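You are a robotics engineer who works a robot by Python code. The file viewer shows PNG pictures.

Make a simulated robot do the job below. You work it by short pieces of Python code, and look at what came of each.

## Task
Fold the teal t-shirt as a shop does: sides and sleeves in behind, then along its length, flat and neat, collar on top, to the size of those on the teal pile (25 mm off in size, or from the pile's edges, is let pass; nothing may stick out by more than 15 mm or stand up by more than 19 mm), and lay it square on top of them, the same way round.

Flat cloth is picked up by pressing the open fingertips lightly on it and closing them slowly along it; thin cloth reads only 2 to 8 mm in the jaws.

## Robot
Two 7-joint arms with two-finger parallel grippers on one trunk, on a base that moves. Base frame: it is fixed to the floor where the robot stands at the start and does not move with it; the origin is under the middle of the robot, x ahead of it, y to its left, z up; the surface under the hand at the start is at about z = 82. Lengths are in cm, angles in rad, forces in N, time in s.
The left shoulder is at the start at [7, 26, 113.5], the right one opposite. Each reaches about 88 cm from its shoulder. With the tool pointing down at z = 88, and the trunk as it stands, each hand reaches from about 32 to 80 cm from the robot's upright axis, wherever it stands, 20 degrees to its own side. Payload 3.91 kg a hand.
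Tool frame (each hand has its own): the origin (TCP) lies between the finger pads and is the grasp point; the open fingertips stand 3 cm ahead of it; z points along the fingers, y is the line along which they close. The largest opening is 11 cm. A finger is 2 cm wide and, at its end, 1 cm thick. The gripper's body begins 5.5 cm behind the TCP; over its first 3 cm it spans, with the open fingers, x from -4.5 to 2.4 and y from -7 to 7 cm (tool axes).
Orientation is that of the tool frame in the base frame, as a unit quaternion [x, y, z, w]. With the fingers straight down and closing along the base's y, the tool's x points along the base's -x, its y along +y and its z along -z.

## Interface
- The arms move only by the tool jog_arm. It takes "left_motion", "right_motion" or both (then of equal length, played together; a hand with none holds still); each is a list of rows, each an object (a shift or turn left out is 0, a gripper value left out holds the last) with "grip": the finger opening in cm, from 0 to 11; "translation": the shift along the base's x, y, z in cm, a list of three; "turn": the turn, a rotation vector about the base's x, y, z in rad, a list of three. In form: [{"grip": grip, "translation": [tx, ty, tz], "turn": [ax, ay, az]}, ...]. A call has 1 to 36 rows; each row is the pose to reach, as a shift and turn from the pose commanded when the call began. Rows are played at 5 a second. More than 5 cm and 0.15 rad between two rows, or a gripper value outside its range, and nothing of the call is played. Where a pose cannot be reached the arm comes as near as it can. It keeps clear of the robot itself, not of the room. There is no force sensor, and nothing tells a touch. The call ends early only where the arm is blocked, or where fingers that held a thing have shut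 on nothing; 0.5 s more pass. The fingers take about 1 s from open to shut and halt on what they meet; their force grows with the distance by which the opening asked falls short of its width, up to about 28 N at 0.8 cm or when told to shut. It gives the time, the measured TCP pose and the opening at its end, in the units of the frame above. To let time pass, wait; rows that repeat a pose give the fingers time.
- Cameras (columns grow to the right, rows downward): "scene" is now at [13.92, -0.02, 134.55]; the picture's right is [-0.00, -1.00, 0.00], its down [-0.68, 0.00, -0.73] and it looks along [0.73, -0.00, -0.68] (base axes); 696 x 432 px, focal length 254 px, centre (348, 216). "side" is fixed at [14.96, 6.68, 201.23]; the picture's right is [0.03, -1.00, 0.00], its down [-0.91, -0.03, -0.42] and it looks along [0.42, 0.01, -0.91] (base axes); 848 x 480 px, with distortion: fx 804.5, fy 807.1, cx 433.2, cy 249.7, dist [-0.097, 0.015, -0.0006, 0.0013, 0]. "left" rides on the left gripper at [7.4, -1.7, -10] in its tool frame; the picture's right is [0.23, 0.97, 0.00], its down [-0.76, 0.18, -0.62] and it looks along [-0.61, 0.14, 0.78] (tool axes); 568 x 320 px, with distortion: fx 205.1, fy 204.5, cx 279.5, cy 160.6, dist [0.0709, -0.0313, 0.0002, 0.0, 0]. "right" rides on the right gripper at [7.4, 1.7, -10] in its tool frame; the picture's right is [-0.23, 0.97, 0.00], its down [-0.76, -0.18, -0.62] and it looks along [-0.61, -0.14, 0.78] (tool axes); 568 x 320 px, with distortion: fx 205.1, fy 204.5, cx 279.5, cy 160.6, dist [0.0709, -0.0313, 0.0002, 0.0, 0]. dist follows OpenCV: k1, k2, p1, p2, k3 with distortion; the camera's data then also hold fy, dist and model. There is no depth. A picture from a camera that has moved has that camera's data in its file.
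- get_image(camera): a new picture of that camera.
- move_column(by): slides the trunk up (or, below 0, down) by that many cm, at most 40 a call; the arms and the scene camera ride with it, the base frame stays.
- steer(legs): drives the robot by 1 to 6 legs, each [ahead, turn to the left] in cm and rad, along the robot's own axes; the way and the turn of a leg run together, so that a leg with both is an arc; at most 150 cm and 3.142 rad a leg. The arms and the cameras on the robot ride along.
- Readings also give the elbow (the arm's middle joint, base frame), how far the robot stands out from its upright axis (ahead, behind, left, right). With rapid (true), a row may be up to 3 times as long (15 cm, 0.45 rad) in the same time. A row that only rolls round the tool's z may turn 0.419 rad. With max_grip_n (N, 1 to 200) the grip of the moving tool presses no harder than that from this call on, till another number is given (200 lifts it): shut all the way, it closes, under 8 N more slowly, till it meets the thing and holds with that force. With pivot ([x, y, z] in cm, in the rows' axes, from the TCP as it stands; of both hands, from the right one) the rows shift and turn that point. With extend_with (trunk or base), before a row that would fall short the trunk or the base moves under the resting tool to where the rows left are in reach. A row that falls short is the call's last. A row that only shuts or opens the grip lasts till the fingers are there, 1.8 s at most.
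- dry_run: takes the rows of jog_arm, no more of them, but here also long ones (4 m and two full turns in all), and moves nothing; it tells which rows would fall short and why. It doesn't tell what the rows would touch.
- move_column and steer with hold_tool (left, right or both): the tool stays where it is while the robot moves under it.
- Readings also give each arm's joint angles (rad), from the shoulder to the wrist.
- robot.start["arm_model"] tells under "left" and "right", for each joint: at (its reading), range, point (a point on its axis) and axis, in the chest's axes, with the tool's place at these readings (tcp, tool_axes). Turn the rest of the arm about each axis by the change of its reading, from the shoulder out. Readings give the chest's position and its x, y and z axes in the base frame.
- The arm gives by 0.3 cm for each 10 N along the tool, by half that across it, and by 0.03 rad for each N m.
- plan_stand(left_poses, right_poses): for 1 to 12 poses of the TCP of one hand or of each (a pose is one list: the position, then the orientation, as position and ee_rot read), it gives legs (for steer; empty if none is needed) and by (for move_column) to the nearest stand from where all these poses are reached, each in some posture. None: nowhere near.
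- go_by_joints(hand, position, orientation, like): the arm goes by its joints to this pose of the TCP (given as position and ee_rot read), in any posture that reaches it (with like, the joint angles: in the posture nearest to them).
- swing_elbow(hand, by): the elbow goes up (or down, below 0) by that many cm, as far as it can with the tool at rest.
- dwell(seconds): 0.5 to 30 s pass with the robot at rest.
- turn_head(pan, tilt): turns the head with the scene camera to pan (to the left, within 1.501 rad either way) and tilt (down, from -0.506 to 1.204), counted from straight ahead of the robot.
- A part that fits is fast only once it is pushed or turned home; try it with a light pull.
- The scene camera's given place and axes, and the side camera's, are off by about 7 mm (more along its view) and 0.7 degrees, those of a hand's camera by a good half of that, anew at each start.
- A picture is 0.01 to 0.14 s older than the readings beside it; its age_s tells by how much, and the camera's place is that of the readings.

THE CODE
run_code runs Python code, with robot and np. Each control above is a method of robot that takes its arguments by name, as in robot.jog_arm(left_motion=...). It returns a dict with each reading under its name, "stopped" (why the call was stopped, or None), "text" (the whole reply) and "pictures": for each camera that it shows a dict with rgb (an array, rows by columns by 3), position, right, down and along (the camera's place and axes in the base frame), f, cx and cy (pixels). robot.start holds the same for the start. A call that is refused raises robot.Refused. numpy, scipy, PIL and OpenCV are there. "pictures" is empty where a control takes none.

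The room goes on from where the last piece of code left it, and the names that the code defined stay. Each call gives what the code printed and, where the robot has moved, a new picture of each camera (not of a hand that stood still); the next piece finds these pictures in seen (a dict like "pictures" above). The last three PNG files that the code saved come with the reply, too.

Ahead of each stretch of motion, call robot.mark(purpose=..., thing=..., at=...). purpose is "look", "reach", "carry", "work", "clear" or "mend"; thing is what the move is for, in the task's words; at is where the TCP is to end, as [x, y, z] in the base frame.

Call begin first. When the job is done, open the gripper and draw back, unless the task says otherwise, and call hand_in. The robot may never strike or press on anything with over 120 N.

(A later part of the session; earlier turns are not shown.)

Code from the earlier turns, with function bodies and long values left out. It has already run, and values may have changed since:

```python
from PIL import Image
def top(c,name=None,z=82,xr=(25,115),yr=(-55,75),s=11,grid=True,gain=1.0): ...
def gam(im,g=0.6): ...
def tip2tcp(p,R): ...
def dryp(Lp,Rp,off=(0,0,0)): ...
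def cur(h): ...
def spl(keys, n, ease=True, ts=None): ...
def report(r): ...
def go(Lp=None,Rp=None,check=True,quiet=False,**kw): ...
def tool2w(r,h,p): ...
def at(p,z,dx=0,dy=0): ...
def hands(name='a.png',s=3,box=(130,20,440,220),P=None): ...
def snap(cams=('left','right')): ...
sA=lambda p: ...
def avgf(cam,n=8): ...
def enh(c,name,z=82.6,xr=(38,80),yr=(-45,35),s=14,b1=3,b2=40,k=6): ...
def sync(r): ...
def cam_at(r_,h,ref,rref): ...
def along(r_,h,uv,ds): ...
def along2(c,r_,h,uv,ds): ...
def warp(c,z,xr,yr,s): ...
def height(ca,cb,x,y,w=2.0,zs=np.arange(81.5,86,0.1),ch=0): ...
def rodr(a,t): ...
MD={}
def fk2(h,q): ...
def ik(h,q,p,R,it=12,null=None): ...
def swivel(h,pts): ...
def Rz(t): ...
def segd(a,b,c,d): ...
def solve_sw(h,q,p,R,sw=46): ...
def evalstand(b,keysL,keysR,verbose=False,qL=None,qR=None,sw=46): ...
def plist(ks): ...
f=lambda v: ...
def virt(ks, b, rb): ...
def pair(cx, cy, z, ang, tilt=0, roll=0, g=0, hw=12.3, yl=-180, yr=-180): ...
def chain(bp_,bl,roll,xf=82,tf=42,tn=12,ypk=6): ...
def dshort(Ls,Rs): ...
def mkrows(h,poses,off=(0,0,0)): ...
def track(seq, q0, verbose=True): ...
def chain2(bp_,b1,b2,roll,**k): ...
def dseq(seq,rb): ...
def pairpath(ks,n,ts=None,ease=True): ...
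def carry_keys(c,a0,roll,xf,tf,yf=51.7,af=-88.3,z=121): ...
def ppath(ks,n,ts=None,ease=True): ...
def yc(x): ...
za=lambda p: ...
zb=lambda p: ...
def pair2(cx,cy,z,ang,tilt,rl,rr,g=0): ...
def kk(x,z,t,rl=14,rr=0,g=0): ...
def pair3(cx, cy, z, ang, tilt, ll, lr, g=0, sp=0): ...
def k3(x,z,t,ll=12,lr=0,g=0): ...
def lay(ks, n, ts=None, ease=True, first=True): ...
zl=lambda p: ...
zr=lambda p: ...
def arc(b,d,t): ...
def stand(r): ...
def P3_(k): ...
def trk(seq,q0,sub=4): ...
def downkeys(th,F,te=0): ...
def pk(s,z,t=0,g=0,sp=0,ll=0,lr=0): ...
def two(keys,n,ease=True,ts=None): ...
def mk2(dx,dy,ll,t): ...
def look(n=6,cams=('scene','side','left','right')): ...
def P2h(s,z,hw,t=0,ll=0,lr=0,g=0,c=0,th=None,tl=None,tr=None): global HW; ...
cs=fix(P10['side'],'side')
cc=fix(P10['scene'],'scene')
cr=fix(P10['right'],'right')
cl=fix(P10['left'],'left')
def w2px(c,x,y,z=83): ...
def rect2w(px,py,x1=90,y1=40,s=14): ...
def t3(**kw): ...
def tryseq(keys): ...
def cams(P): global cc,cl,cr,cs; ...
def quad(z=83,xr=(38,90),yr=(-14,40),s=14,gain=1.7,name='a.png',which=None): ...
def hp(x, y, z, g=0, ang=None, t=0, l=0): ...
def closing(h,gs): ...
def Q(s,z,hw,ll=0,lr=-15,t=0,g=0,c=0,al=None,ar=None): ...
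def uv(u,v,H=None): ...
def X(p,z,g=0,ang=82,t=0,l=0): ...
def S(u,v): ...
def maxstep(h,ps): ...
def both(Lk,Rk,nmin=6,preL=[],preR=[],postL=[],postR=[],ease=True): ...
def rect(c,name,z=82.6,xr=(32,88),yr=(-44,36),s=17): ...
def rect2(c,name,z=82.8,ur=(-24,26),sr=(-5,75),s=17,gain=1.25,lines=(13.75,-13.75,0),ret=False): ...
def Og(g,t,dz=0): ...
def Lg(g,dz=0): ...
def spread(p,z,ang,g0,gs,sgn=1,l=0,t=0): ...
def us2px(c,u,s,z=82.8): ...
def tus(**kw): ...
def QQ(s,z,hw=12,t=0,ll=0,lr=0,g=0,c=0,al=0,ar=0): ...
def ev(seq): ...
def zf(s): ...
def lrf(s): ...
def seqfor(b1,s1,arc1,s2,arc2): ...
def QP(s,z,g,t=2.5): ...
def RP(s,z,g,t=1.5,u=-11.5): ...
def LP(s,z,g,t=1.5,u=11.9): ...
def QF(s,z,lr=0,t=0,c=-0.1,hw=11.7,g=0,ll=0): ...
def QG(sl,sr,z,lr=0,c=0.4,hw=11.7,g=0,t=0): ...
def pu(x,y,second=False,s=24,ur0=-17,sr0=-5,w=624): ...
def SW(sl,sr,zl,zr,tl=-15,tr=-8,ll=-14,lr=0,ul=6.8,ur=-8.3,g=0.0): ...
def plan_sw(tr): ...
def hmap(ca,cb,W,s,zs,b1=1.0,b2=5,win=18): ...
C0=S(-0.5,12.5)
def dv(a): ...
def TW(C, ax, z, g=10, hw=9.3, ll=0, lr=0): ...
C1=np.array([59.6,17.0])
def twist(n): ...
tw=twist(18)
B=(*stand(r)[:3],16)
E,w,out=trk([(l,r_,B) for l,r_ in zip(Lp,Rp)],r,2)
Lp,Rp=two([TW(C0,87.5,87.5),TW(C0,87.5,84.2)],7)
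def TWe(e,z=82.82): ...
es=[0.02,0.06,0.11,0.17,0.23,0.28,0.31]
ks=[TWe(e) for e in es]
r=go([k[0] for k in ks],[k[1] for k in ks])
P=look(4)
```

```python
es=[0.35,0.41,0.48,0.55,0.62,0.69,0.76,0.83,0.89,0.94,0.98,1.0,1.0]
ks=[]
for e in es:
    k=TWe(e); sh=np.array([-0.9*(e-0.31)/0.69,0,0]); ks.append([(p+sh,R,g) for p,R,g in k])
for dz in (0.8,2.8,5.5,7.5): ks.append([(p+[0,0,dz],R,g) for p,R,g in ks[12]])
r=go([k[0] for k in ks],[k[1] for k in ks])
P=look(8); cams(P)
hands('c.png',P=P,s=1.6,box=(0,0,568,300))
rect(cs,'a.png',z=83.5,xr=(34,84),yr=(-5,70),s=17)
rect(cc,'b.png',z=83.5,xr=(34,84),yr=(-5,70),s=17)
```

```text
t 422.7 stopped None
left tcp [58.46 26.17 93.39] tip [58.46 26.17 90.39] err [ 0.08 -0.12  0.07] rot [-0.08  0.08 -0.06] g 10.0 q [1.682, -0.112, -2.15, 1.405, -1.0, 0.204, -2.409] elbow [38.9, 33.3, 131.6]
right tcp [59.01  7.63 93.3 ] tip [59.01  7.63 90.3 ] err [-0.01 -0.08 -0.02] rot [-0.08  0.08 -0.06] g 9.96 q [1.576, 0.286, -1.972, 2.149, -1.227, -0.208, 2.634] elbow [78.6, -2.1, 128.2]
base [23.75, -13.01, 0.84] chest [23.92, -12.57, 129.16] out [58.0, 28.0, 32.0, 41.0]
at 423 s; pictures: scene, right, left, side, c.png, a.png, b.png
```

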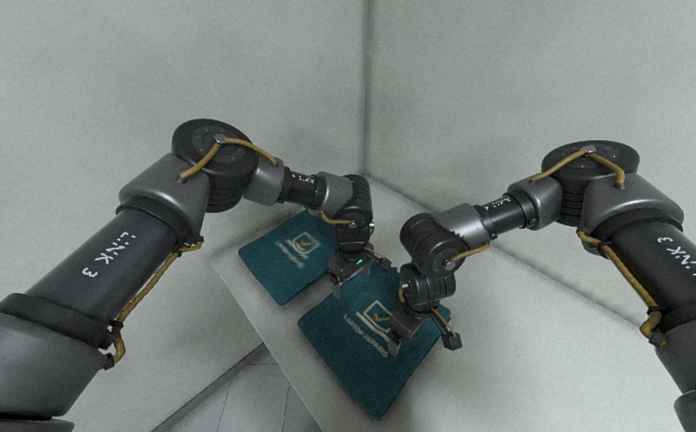

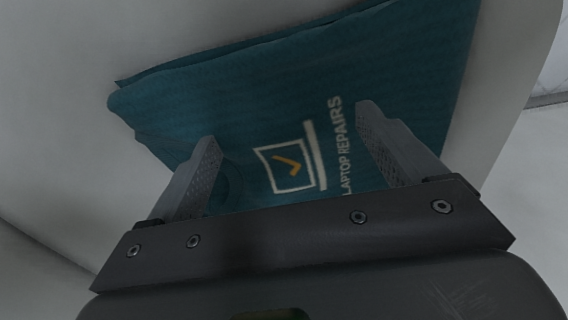

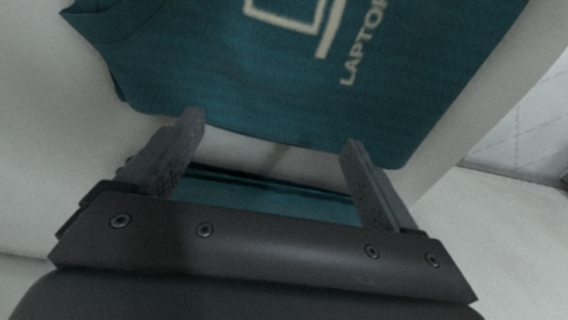

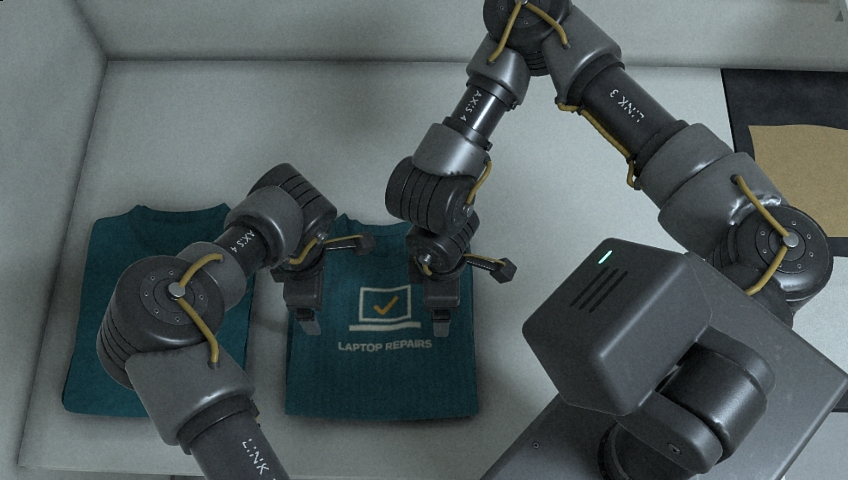

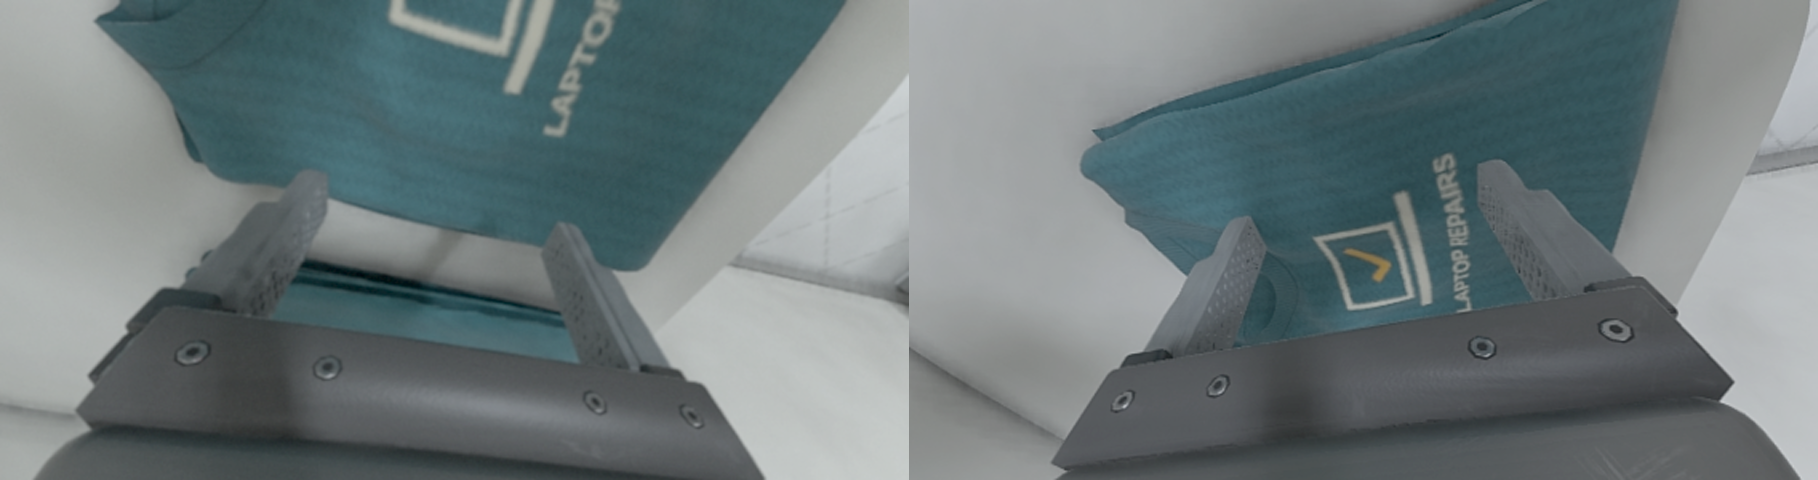

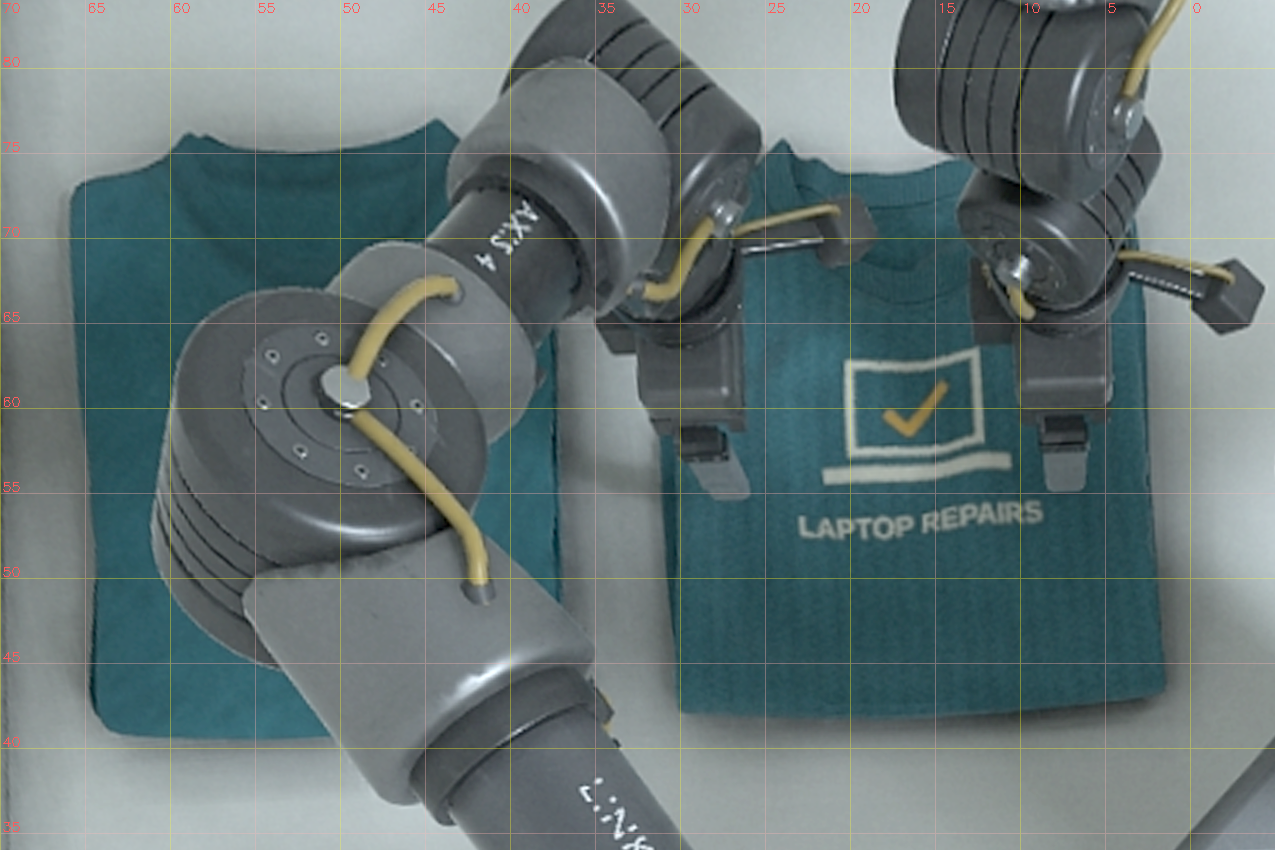

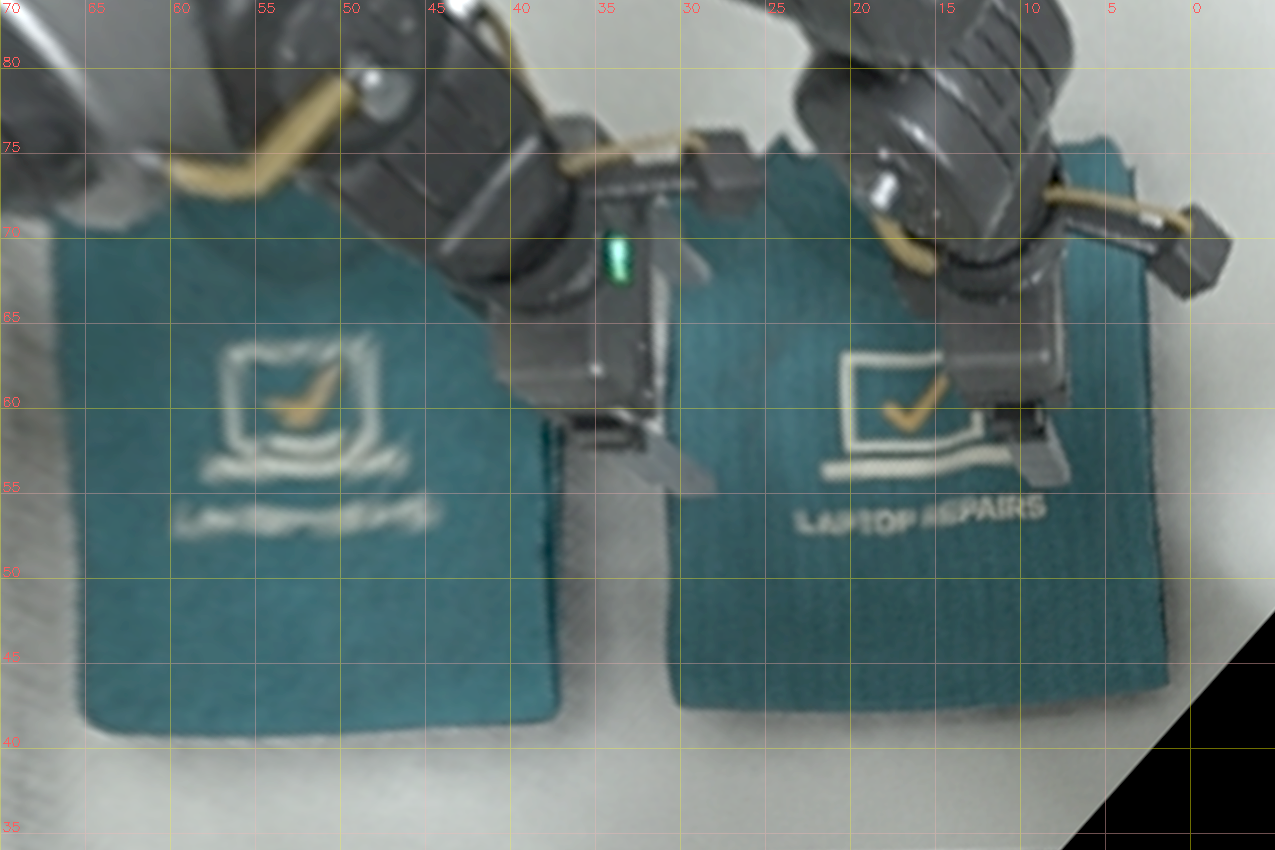

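```python
XL,XR=46.6,67.4
def DG(y,z,g=0,t=0,dx=0,ll=0,lr=0,dyr=0.7,ang=2,tl=None):
    return [hp(XL+dx,y,z,g,ang=ang,t=t if tl is None else tl,l=ll),hp(XR+dx,y+dyr,z,g,ang=ang,t=t,l=lr)]
def seqD(b,bprev,t_end=15,lr=0,ll=0):
    mid=((b[0]+bprev[0])/2,(b[1]+bprev[1])/2,(b[2]+bprev[2])/2,b[3])
    s=[(hp(52,27,92,6,ang=-43),hp(64,18,92,6,ang=-43),bprev),(*DG(26.5,92),mid),(*DG(26.5,88),b),(*DG(26.5,82.8),b),(*DG(30,91),b),(*DG(40,91,t=5,lr=lr/2,ll=ll/2),b),(*DG(50,90,t=t_end*.7,lr=lr,ll=ll),b),(*DG(59,86,t=t_end,lr=lr,ll=ll),b),(*DG(63,86,t=t_end,lr=lr,ll=ll),b)]
    return s
bp_=(*stand(r)[:3],16)
res=[]
import time; t0=time.time()
for x in (16,20,24):
    for y in (-4,2,8,14):
        for hd in (40,50,60,70):
            b=(x,y,hd,16); E,w,out=trk(seqD(b,bp_),r,3); res.append((E[2:].max(),w,b,E.round(1)))
res.sort(key=lambda a:(round(a[0],1),a[1]))
for a in res[:14]: print(round(a[0],1),round(a[1],1),a[2],a[3])
print(time.time()-t0)
```

```text
1.0 70.4 (24, 8, 50, 16) [0. 0. 0. 0. 0. 0. 0. 0. 1.]
1.2 78.2 (24, 14, 40, 16) [0.  0.  0.  0.  0.  0.  0.  0.  1.2]
1.6 63.8 (24, 2, 60, 16) [0.  0.  0.  0.  0.  0.  0.  0.  1.6]
2.0 68.2 (20, 8, 50, 16) [0. 0. 0. 0. 0. 0. 0. 0. 2.]
2.0 76.4 (20, 14, 40, 16) [0. 0. 0. 0. 0. 0. 0. 0. 2.]
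2.3 61.8 (24, -4, 70, 16) [0.  0.  0.  0.  0.  0.  0.  0.3 2.3]
2.3 63.8 (20, 2, 60, 16) [0.  0.  0.  0.  0.  0.  0.  0.  2.3]
2.5 74.3 (16, 14, 40, 16) [0.  0.  0.  0.  0.  0.  0.  0.  2.5]
2.7 63.8 (24, 2, 70, 16) [0.  0.  2.7 2.3 0.  0.  0.  0.  0. ]
2.7 66.3 (24, 8, 60, 16) [0.  0.  2.7 2.2 0.  0.  0.  0.  0. ]
2.9 63.8 (20, 8, 60, 16) [0.  0.  2.9 2.5 1.1 0.  0.  0.  0. ]
2.9 65.5 (16, 8, 50, 16) [0.  0.  0.  0.  0.  0.  0.  0.  2.9]
2.9 75.2 (24, 14, 50, 16) [0.  0.  2.9 2.2 0.  0.  0.  0.  0. ]
3.0 64.5 (20, 2, 70, 16) [0.  0.  3.  2.7 1.7 0.  0.  0.  0. ]
3.856292963027954
at 423 s; pictures: none, as the robot has not moved
```

```python
def seqD2(b,bprev,t_end=15,lr=0,ll=0):
    mid=((b[0]+bprev[0])/2,(b[1]+bprev[1])/2,(b[2]+bprev[2])/2,b[3])
    return [(hp(52,27,92,6,ang=-43),hp(64,18,92,6,ang=-43),bprev),(*DG(26.5,92),mid),(*DG(26.5,88),b),(*DG(26.5,82.8),b),(*DG(30,91),b),(*DG(40,91,t=5,lr=lr/2,ll=ll/2),b),(*DG(50,90,t=t_end*.7,lr=lr,ll=ll),b),(*DG(59,86,t=t_end,lr=lr,ll=ll),b),(*DG(63,86,t=t_end,lr=lr,ll=ll),b),(*DG(60,85.5,t=3,lr=lr,ll=ll,dx=2),b),(*DG(50,85.5,t=0,lr=0,ll=0,dx=-3),b),(*DG(40,85.5,t=0,lr=0,ll=0,dx=-3),b)]
for b in [(24,2,60,16),(24,4,60,16),(24,5,57,16),(22,4,60,16),(24,3,63,16),(24,0,66,16),(24,6,55,16)]:
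    for lr in (0,-10):
        sq=seqD2(b,bp_,lr=lr); E,w,out=trk(sq,r,3)
        print(b,lr,E.round(1),round(w,1),'|',tryseq([([k[0],k[1]],(*k[2][:3],0)) for k in sq]))
```

```text
(24, 2, 60, 16) 0 [0.  0.  0.  0.  0.  0.  0.  0.  1.6 3.9 0.  0. ] 65.4 | right: row 9, 10, 11 (row 9: joint 3 at its end; short by 0.7 cm and 0.0 
(24, 2, 60, 16) -10 [ 0.   0.   0.   0.   0.   0.   0.   0.   1.   3.9  2.4 10.1] 65.4 | right: row 9, 10, 11 (row 9: joint 3 at its end; short by 0.5 cm and 0.0 
(24, 4, 60, 16) 0 [0.  0.  0.  0.  0.  0.  0.  0.  0.  2.5 0.  0. ] 65.4 | right: row 10 (row 10: joint 3 at its end; short by 1.6 cm and 0.105 
(24, 4, 60, 16) -10 [0.  0.  0.  0.  0.  0.  0.  0.  0.  1.9 0.  0. ] 65.4 | right: row 10 (row 10: joint 3 at its end; short by 1.3 cm and 0.087 
(24, 5, 57, 16) 0 [0.  0.  0.  0.  0.  0.  0.  0.  0.1 3.  0.  0. ] 66.1 | right: row 10 (row 10: joint 3 at its end; short by 2.1 cm and 0.157 
(24, 5, 57, 16) -10 [0.  0.  0.  0.  0.  0.  0.  0.  0.  2.3 0.  0. ] 66.1 | right: row 10 (row 10: joint 3 at its end; short by 1.7 cm and 0.122 
(22, 4, 60, 16) 0 [0.  0.  0.  0.  0.  0.  0.  0.  0.1 3.4 0.  0. ] 65.4 | right: row 10 (row 10: joint 3 at its end; short by 2.3 cm and 0.157 
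(22, 4, 60, 16) -10 [0.  0.  0.  0.  0.  0.  0.  0.  0.  2.5 0.  0. ] 65.4 | right: row 10 (row 10: joint 3 at its end; short by 1.6 cm and 0.122 
(24, 3, 63, 16) 0 [0.  0.  0.  0.  0.  0.  0.  0.  0.  1.9 0.  0. ] 65.4 | right: row 10 (row 10: joint 3 at its end; short by 1.1 cm and 0.087 
(24, 3, 63, 16) -10 [0.  0.  0.  0.  0.  0.  0.  0.  0.  1.6 0.  0. ] 65.4 | right: row 10 (row 10: joint 3 at its end; short by 0.8 cm and 0.052 
(24, 0, 66, 16) 0 [ 0.   0.   0.   0.   0.   0.   0.   0.   1.   3.4  3.  10.3] 65.3 | right: row 10 (row 10: joint 3 at its end; short by 2.7 cm and 0.192 
(24, 0, 66, 16) -10 [0.  0.  0.  0.  0.  0.  0.  0.  0.9 3.  0.  0. ] 65.3 | right: row 10 (row 10: joint 3 at its end; short by 2.3 cm and 0.157 
(24, 6, 55, 16) 0 [0.  0.  0.  0.  0.  0.  0.  0.  0.1 2.6 0.  0. ] 67.7 | right: row 10 (row 10: joint 3 at its end; short by 2.1 cm and 0.157 
(24, 6, 55, 16) -10 [0. 0. 0. 0. 0. 0. 0. 0. 0. 3. 0. 0.] 67.7 | right: row 10 (row 10: joint 3 at its end; short by 1.7 cm and 0.122
at 423 s; pictures: scene, side
```

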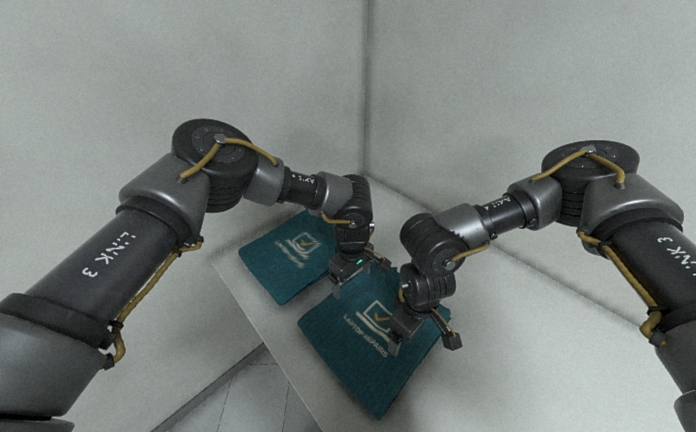

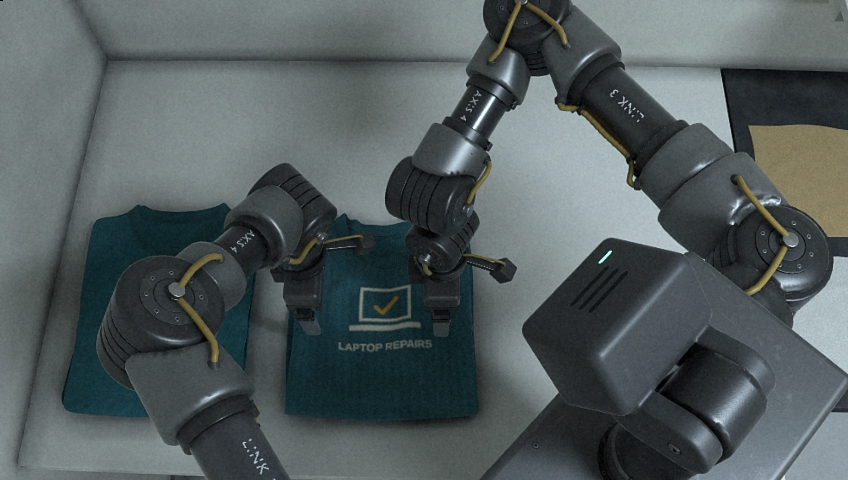

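```python
robot.mark(purpose="reach",thing="teal t-shirt: left edge of the folded shirt",at=[46.6,26.8,88.0])
r=robot.steer(legs=[[2.5,0.82],[11,0],[3.8,-0.595]]); print(r['stopped']); sync(r); report(r)
P=look(8); cams(P)
rect(cs,'a.png',z=83.5,xr=(34,84),yr=(-5,70),s=17)
rect(cc,'b.png',z=83.5,xr=(34,84),yr=(-5,70),s=17)
```

```text
stopped in leg 1: the robot was blocked (the scanner: something stands in the base's way); the commanded pose is now the measured one
t 428.9 stopped stopped in leg 1: the robot was blocked (the scanner: something stands in the base's way); the commanded pose is now the measured one
left tcp [31.43 40.57 93.37] tip [31.44 40.57 90.37] err [0. 0. 0.] rot [0. 0. 0.] g 10.0 q [1.682, -0.112, -2.15, 1.403, -1.0, 0.204, -2.41] elbow [11.3, 35.4, 131.6]
right tcp [42.33 25.47 93.27] tip [42.33 25.46 90.27] err [0. 0. 0.] rot [0. 0. 0.] g 9.96 q [1.576, 0.286, -1.972, 2.149, -1.229, -0.209, 2.634] elbow [64.0, 28.4, 128.1]
base [24.92, -10.88, 1.445] chest [24.66, -10.94, 129.16] out [58.0, 28.0, 32.0, 41.0]
at 429 s; pictures: scene, right, left, side, a.png, b.png
```

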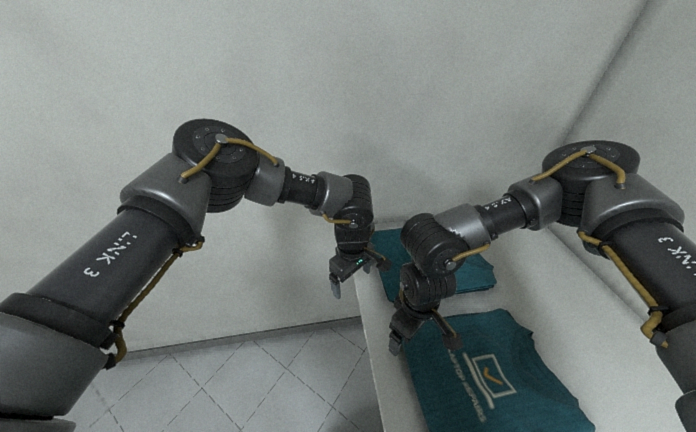

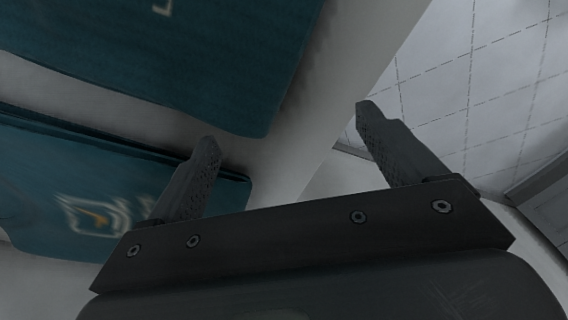

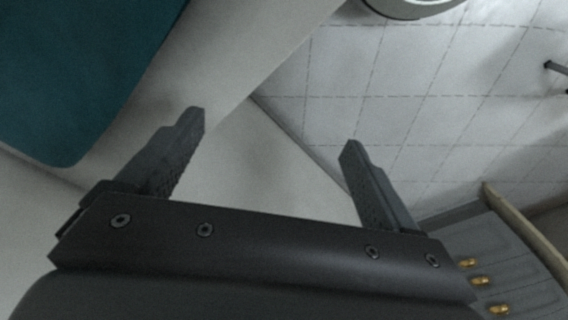

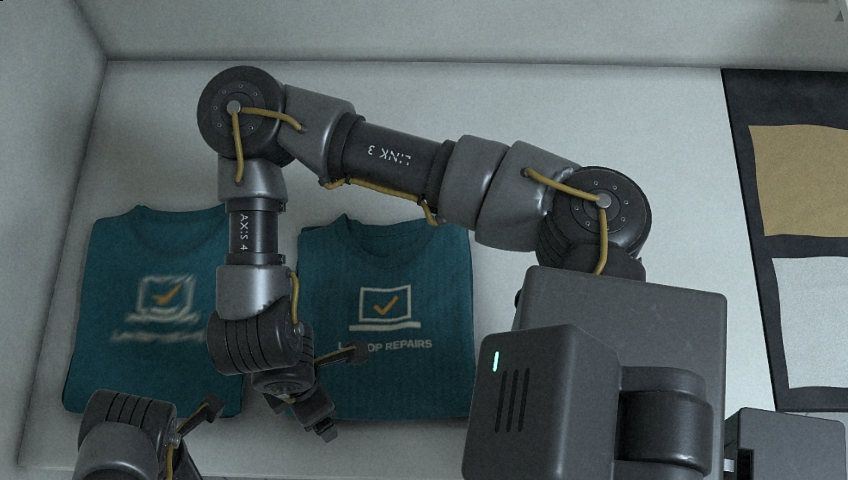

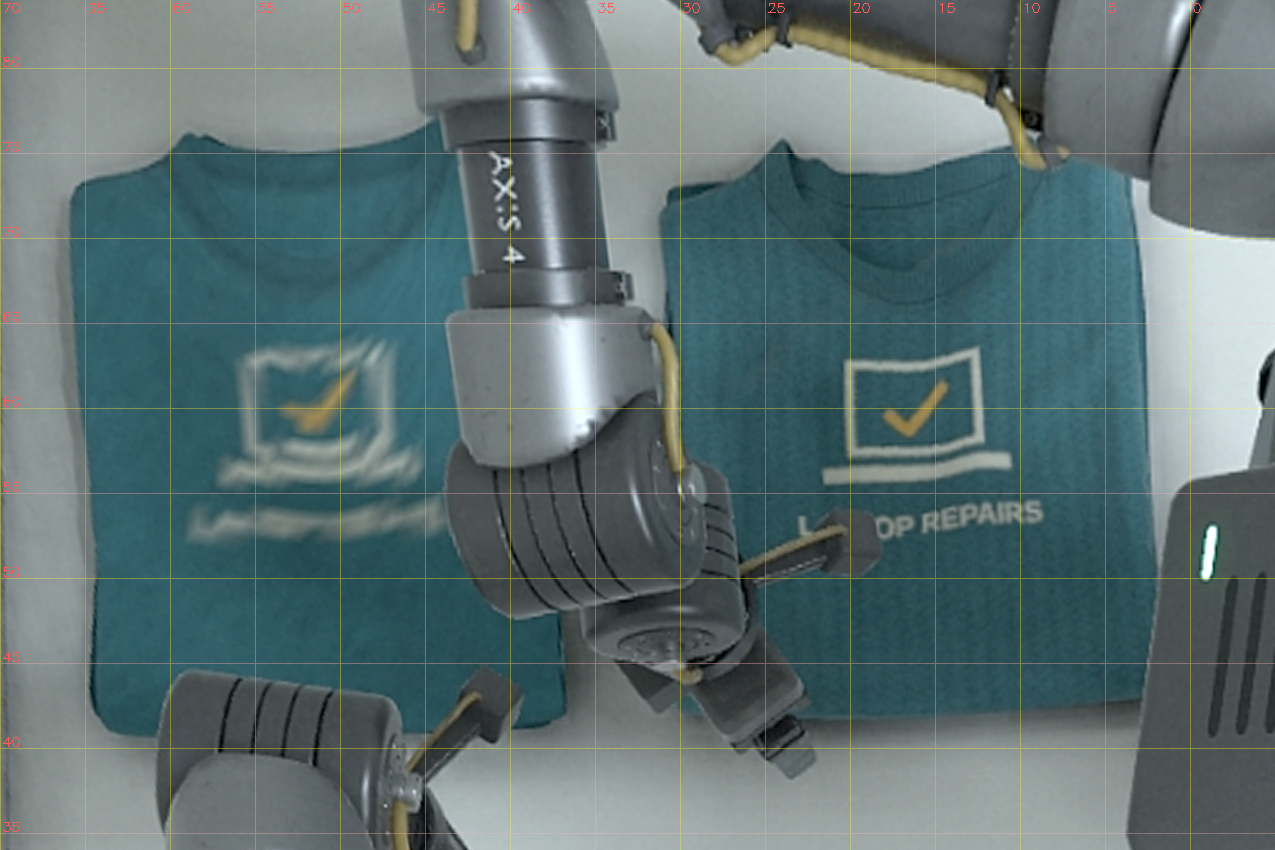

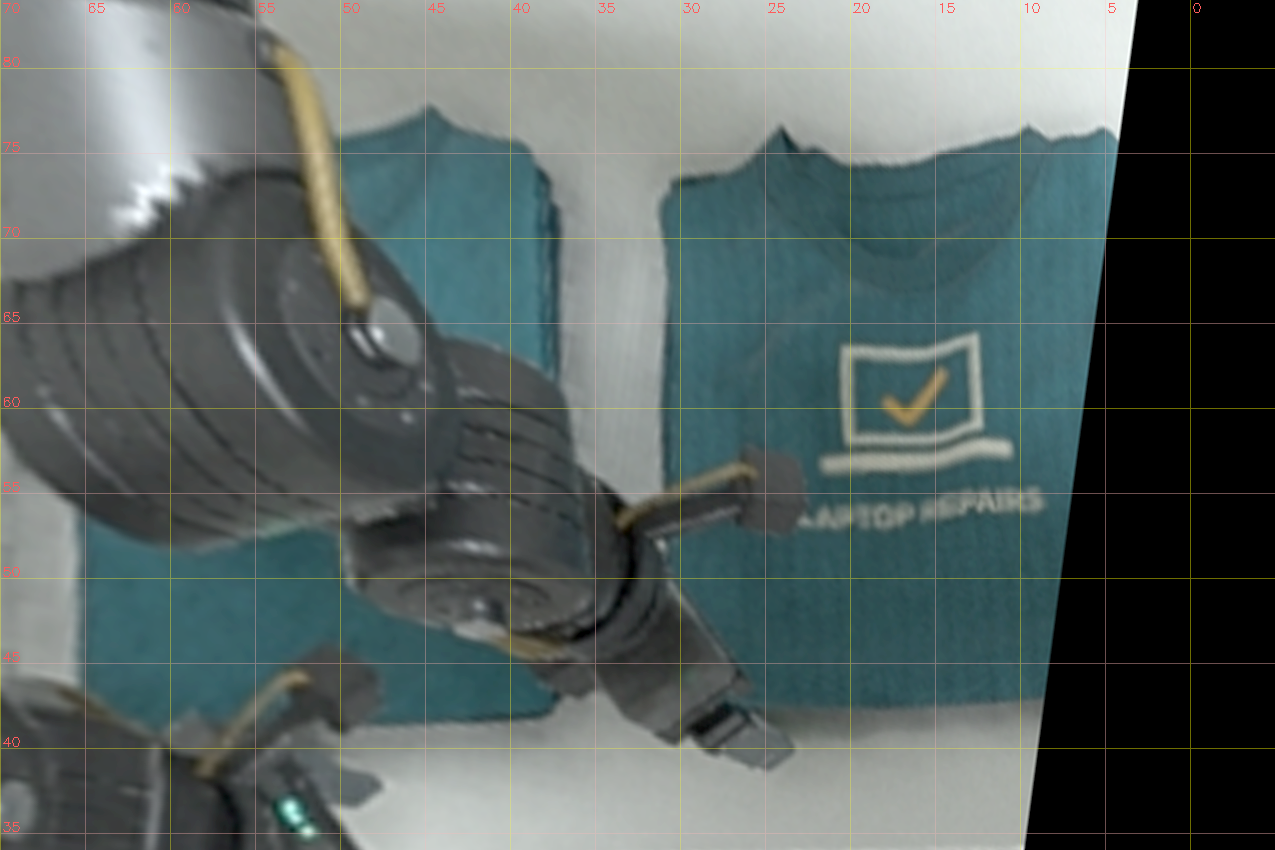

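```python
b=stand(r); legs=[[-2.5,-0.6],[-3.6,0],[0,0.63],[15.5,0],[4.5,-0.41]]
for d,t in legs:
    b=arc(b,d,t); h=np.radians(b[2]); print(np.round(b,1),'column corner x',round(b[0]-7.4*np.cos(h)+8.6*np.sin(h),1))
robot.mark(purpose="reach",thing="teal t-shirt: left edge of the folded shirt",at=[46.6,26.8,88.0])
r=robot.steer(legs=legs); print(r['stopped']); sync(r); report(r)
P=look(8); cams(P)
rect(cs,'a.png',z=83.5,xr=(34,84),yr=(-5,70),s=17)
rect(cc,'b.png',z=83.5,xr=(34,84),yr=(-5,70),s=17)
```

```text
[ 23.9 -13.1  48.4   0. ] column corner x 25.4
[ 21.5 -15.8  48.4   0. ] column corner x 23.0
[ 21.5 -15.8  84.5   0. ] column corner x 29.4
[23.  -0.4 84.5  0. ] column corner x 30.8
[24.3  3.9 61.   0. ] column corner x 28.3
None
t 435.9 stopped None
left tcp [49.26 49.03 93.37] tip [49.26 49.02 90.37] err [0. 0. 0.] rot [0. 0. 0.] g 10.0 q [1.681, -0.112, -2.152, 1.401, -1.0, 0.206, -2.412] elbow [28.7, 51.7, 131.6]
right tcp [53.85 30.94 93.28] tip [53.85 30.93 90.28] err [0. 0. 0.] rot [0. 0. 0.] g 9.96 q [1.574, 0.288, -1.97, 2.149, -1.229, -0.209, 2.632] elbow [75.1, 25.7, 128.1]
base [24.14, 3.66, 1.068] chest [23.94, 3.61, 129.17] out [58.0, 28.0, 32.0, 41.0]
at 436 s; pictures: scene, right, left, side, a.png, b.png
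```

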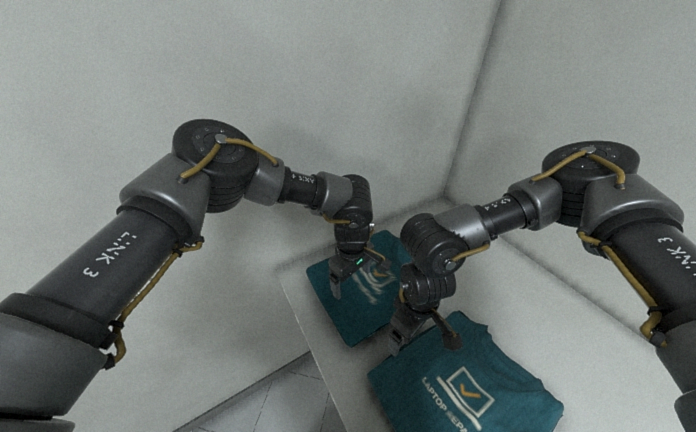

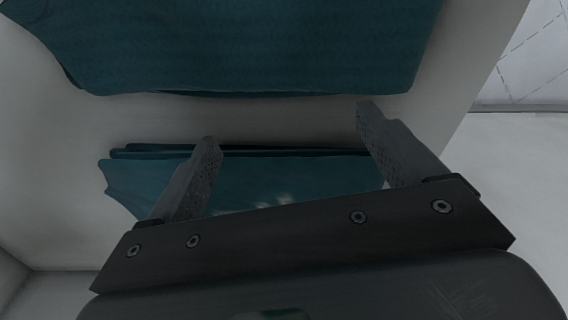

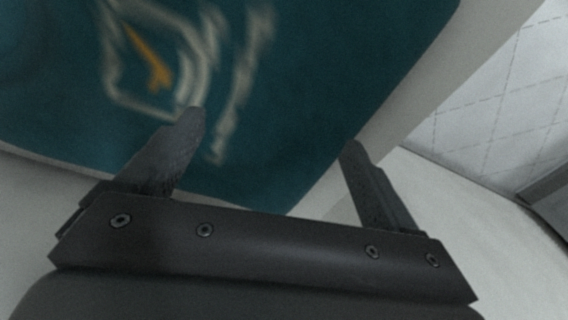

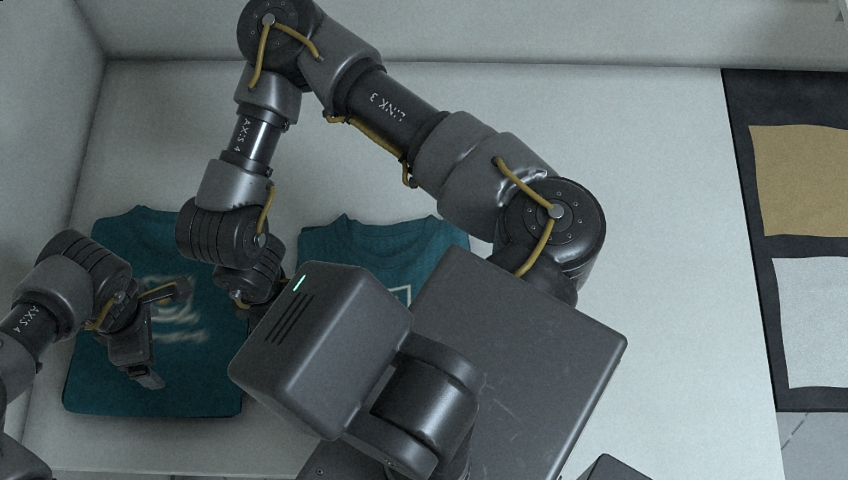

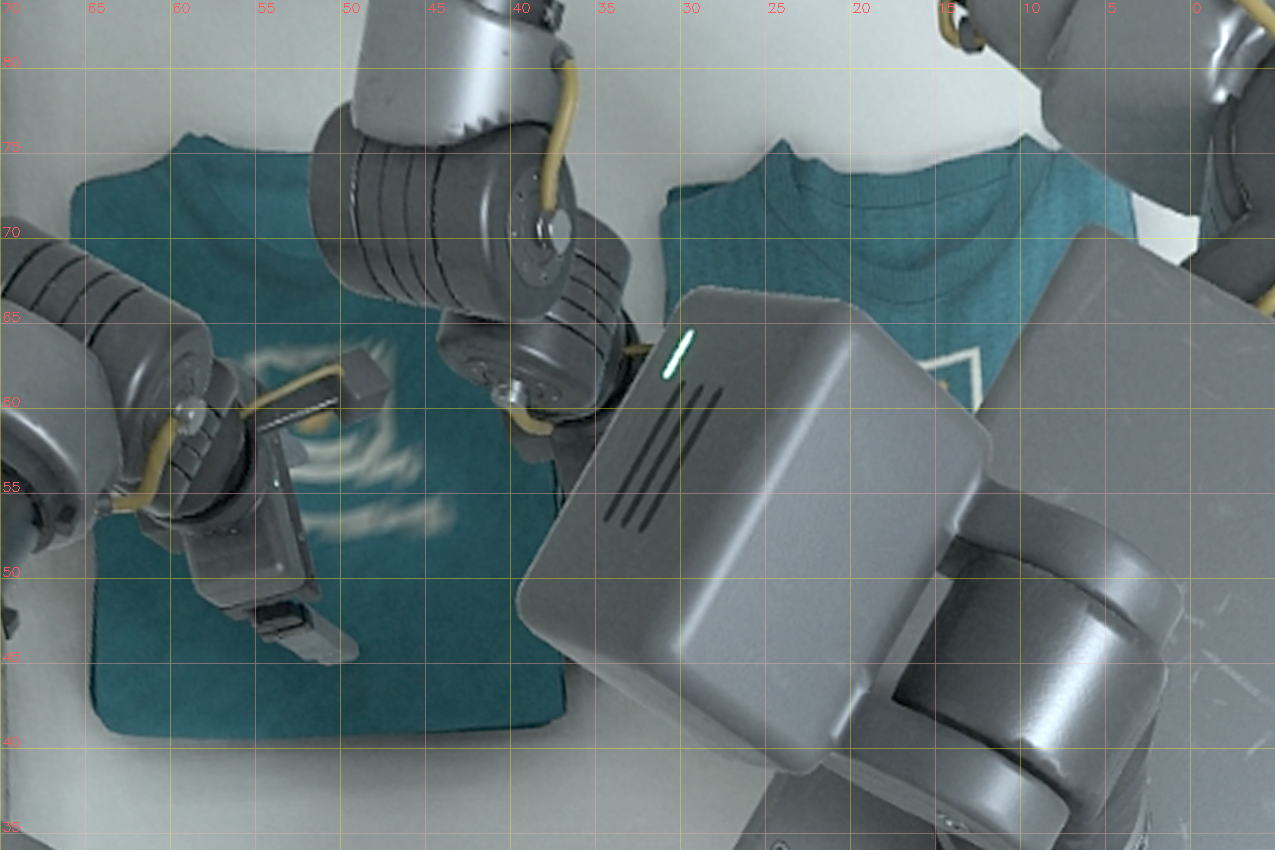

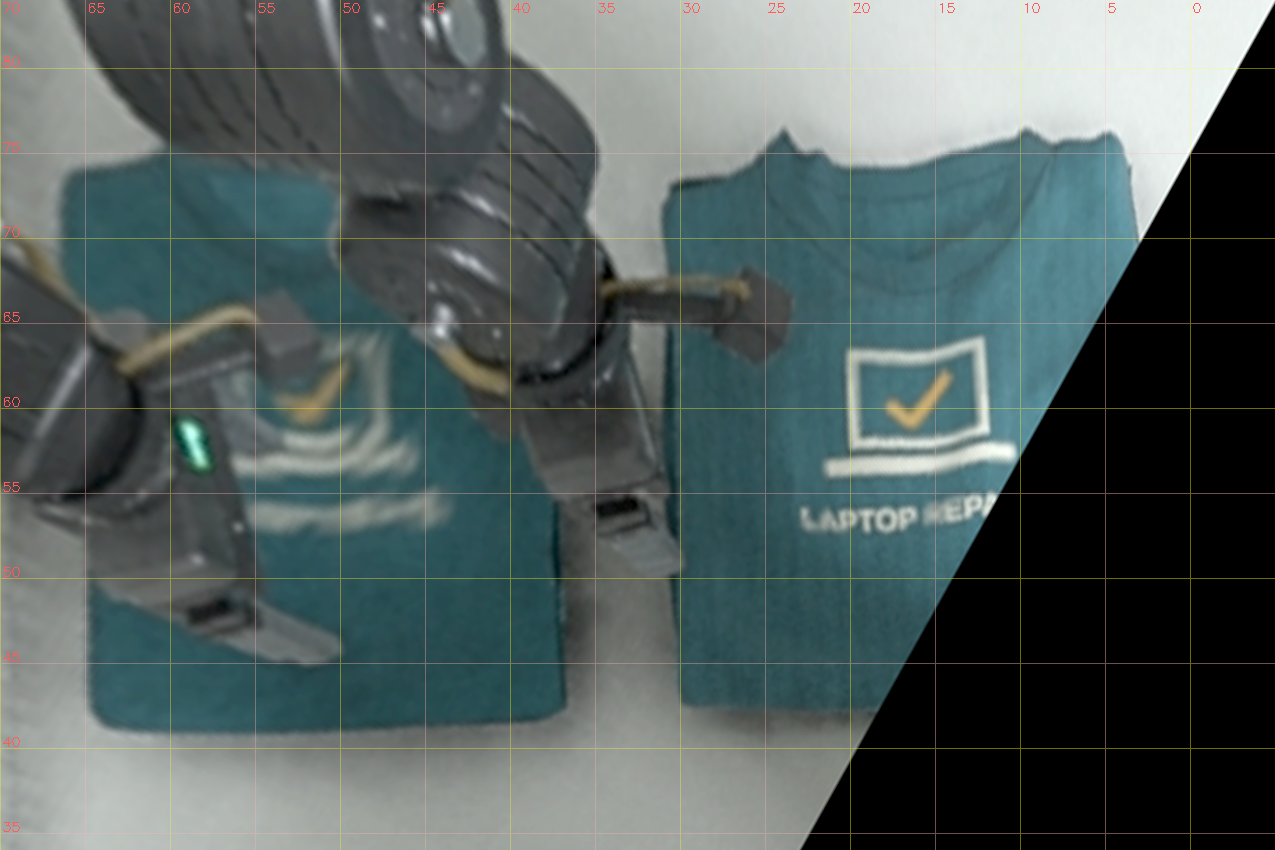

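```python
P=look(12); cams(P)
a=gam(top(cr,None,83.5,(38,80),(20,48),24,gain=2.0),0.7); b=gam(top(cc,None,83.5,(38,80),(20,48),24,gain=1.5),0.7)
Image.fromarray(np.hstack([a,b])).save('a.png'); print(cr['position'],cc['position'])
```

```text
[ 54.3   23.09 103.57] [ 30.59  15.41 150.4 ]
at 436 s; pictures: a.png
```

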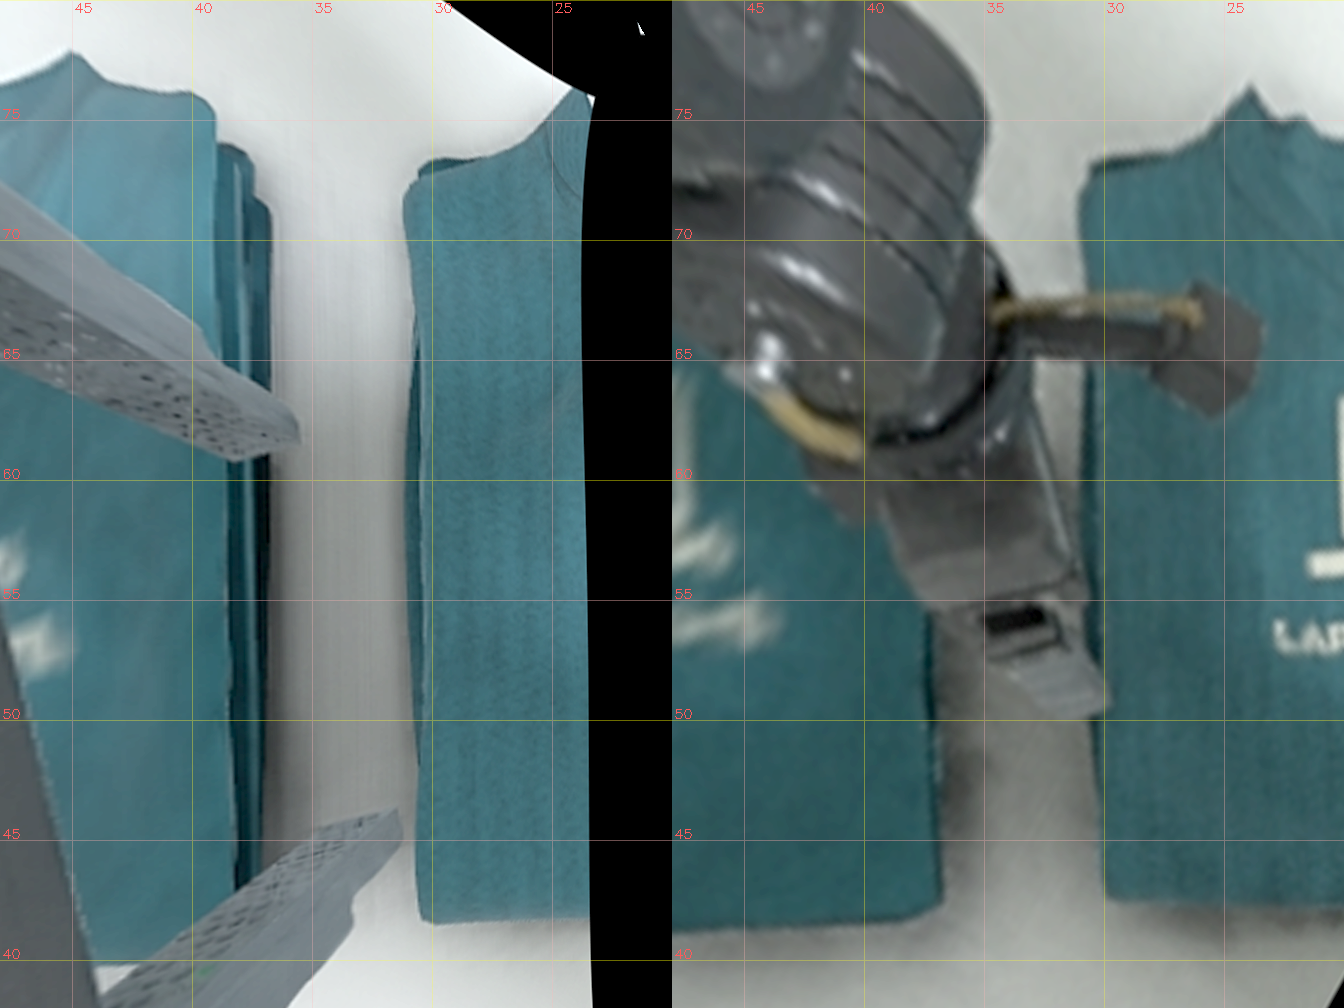

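```python
XL,XR=46.8,67.6
def DG(y,z,g=0,t=0,dx=0,ll=0,lr=0,dyr=0.5,ang=2,tl=None,dz=0):
    return [hp(XL+dx,y,z+dz,g,ang=ang,t=t if tl is None else tl,l=ll),hp(XR+dx,y+dyr,z,g,ang=ang,t=t,l=lr)]
k=DG(25.9,86.5,5.6)
Lk=[hp(47.5,36,91.5,7,ang=-28),hp(46.9,27.5,90,5.6,ang=-2),k[0]]
Rk=[hp(62,27.5,91.5,7,ang=-35),hp(67.2,26.5,89.5,5.6,ang=-2),k[1]]
Lp,Rp=both(Lk,Rk,nmin=12); print(len(Lp),dshort(Lp,Rp))
r=go(Lp,Rp)
P=look(8); cams(P)
hands('c.png',P=P,s=1.6,box=(0,0,568,300))
a=gam(top(cl,None,83.5,(36,58),(14,40),24,gain=2.0),0.7); b=gam(top(cr,None,83.5,(58,80),(14,40),24,gain=2.0),0.7)
Image.fromarray(np.vstack([b,a])).save('a.png')
```

```text
15 every row is in reach
t 439.9 stopped None
left tcp [46.84 25.98 89.44] tip [46.82 25.98 86.44] err [ 0.04  0.08 -0.06] rot [-0.01  0.34  0.06] g 5.68 q [1.463, -0.363, -1.986, 1.737, -1.216, -0.155, -0.506] elbow [35.2, 44.3, 124.6]
right tcp [67.65 26.41 89.46] tip [67.64 26.4  86.46] err [ 0.05  0.01 -0.04] rot [-0.12  0.23  0.18] g 5.64 q [1.532, 0.679, -2.08, 2.066, -1.105, -0.267, 0.785] elbow [84.1, 13.8, 126.8]
base [24.14, 3.66, 1.068] chest [24.03, 3.62, 129.52] out [49.0, 28.0, 33.0, 56.0]
at 440 s; pictures: scene, right, left, side, c.png, a.png
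```

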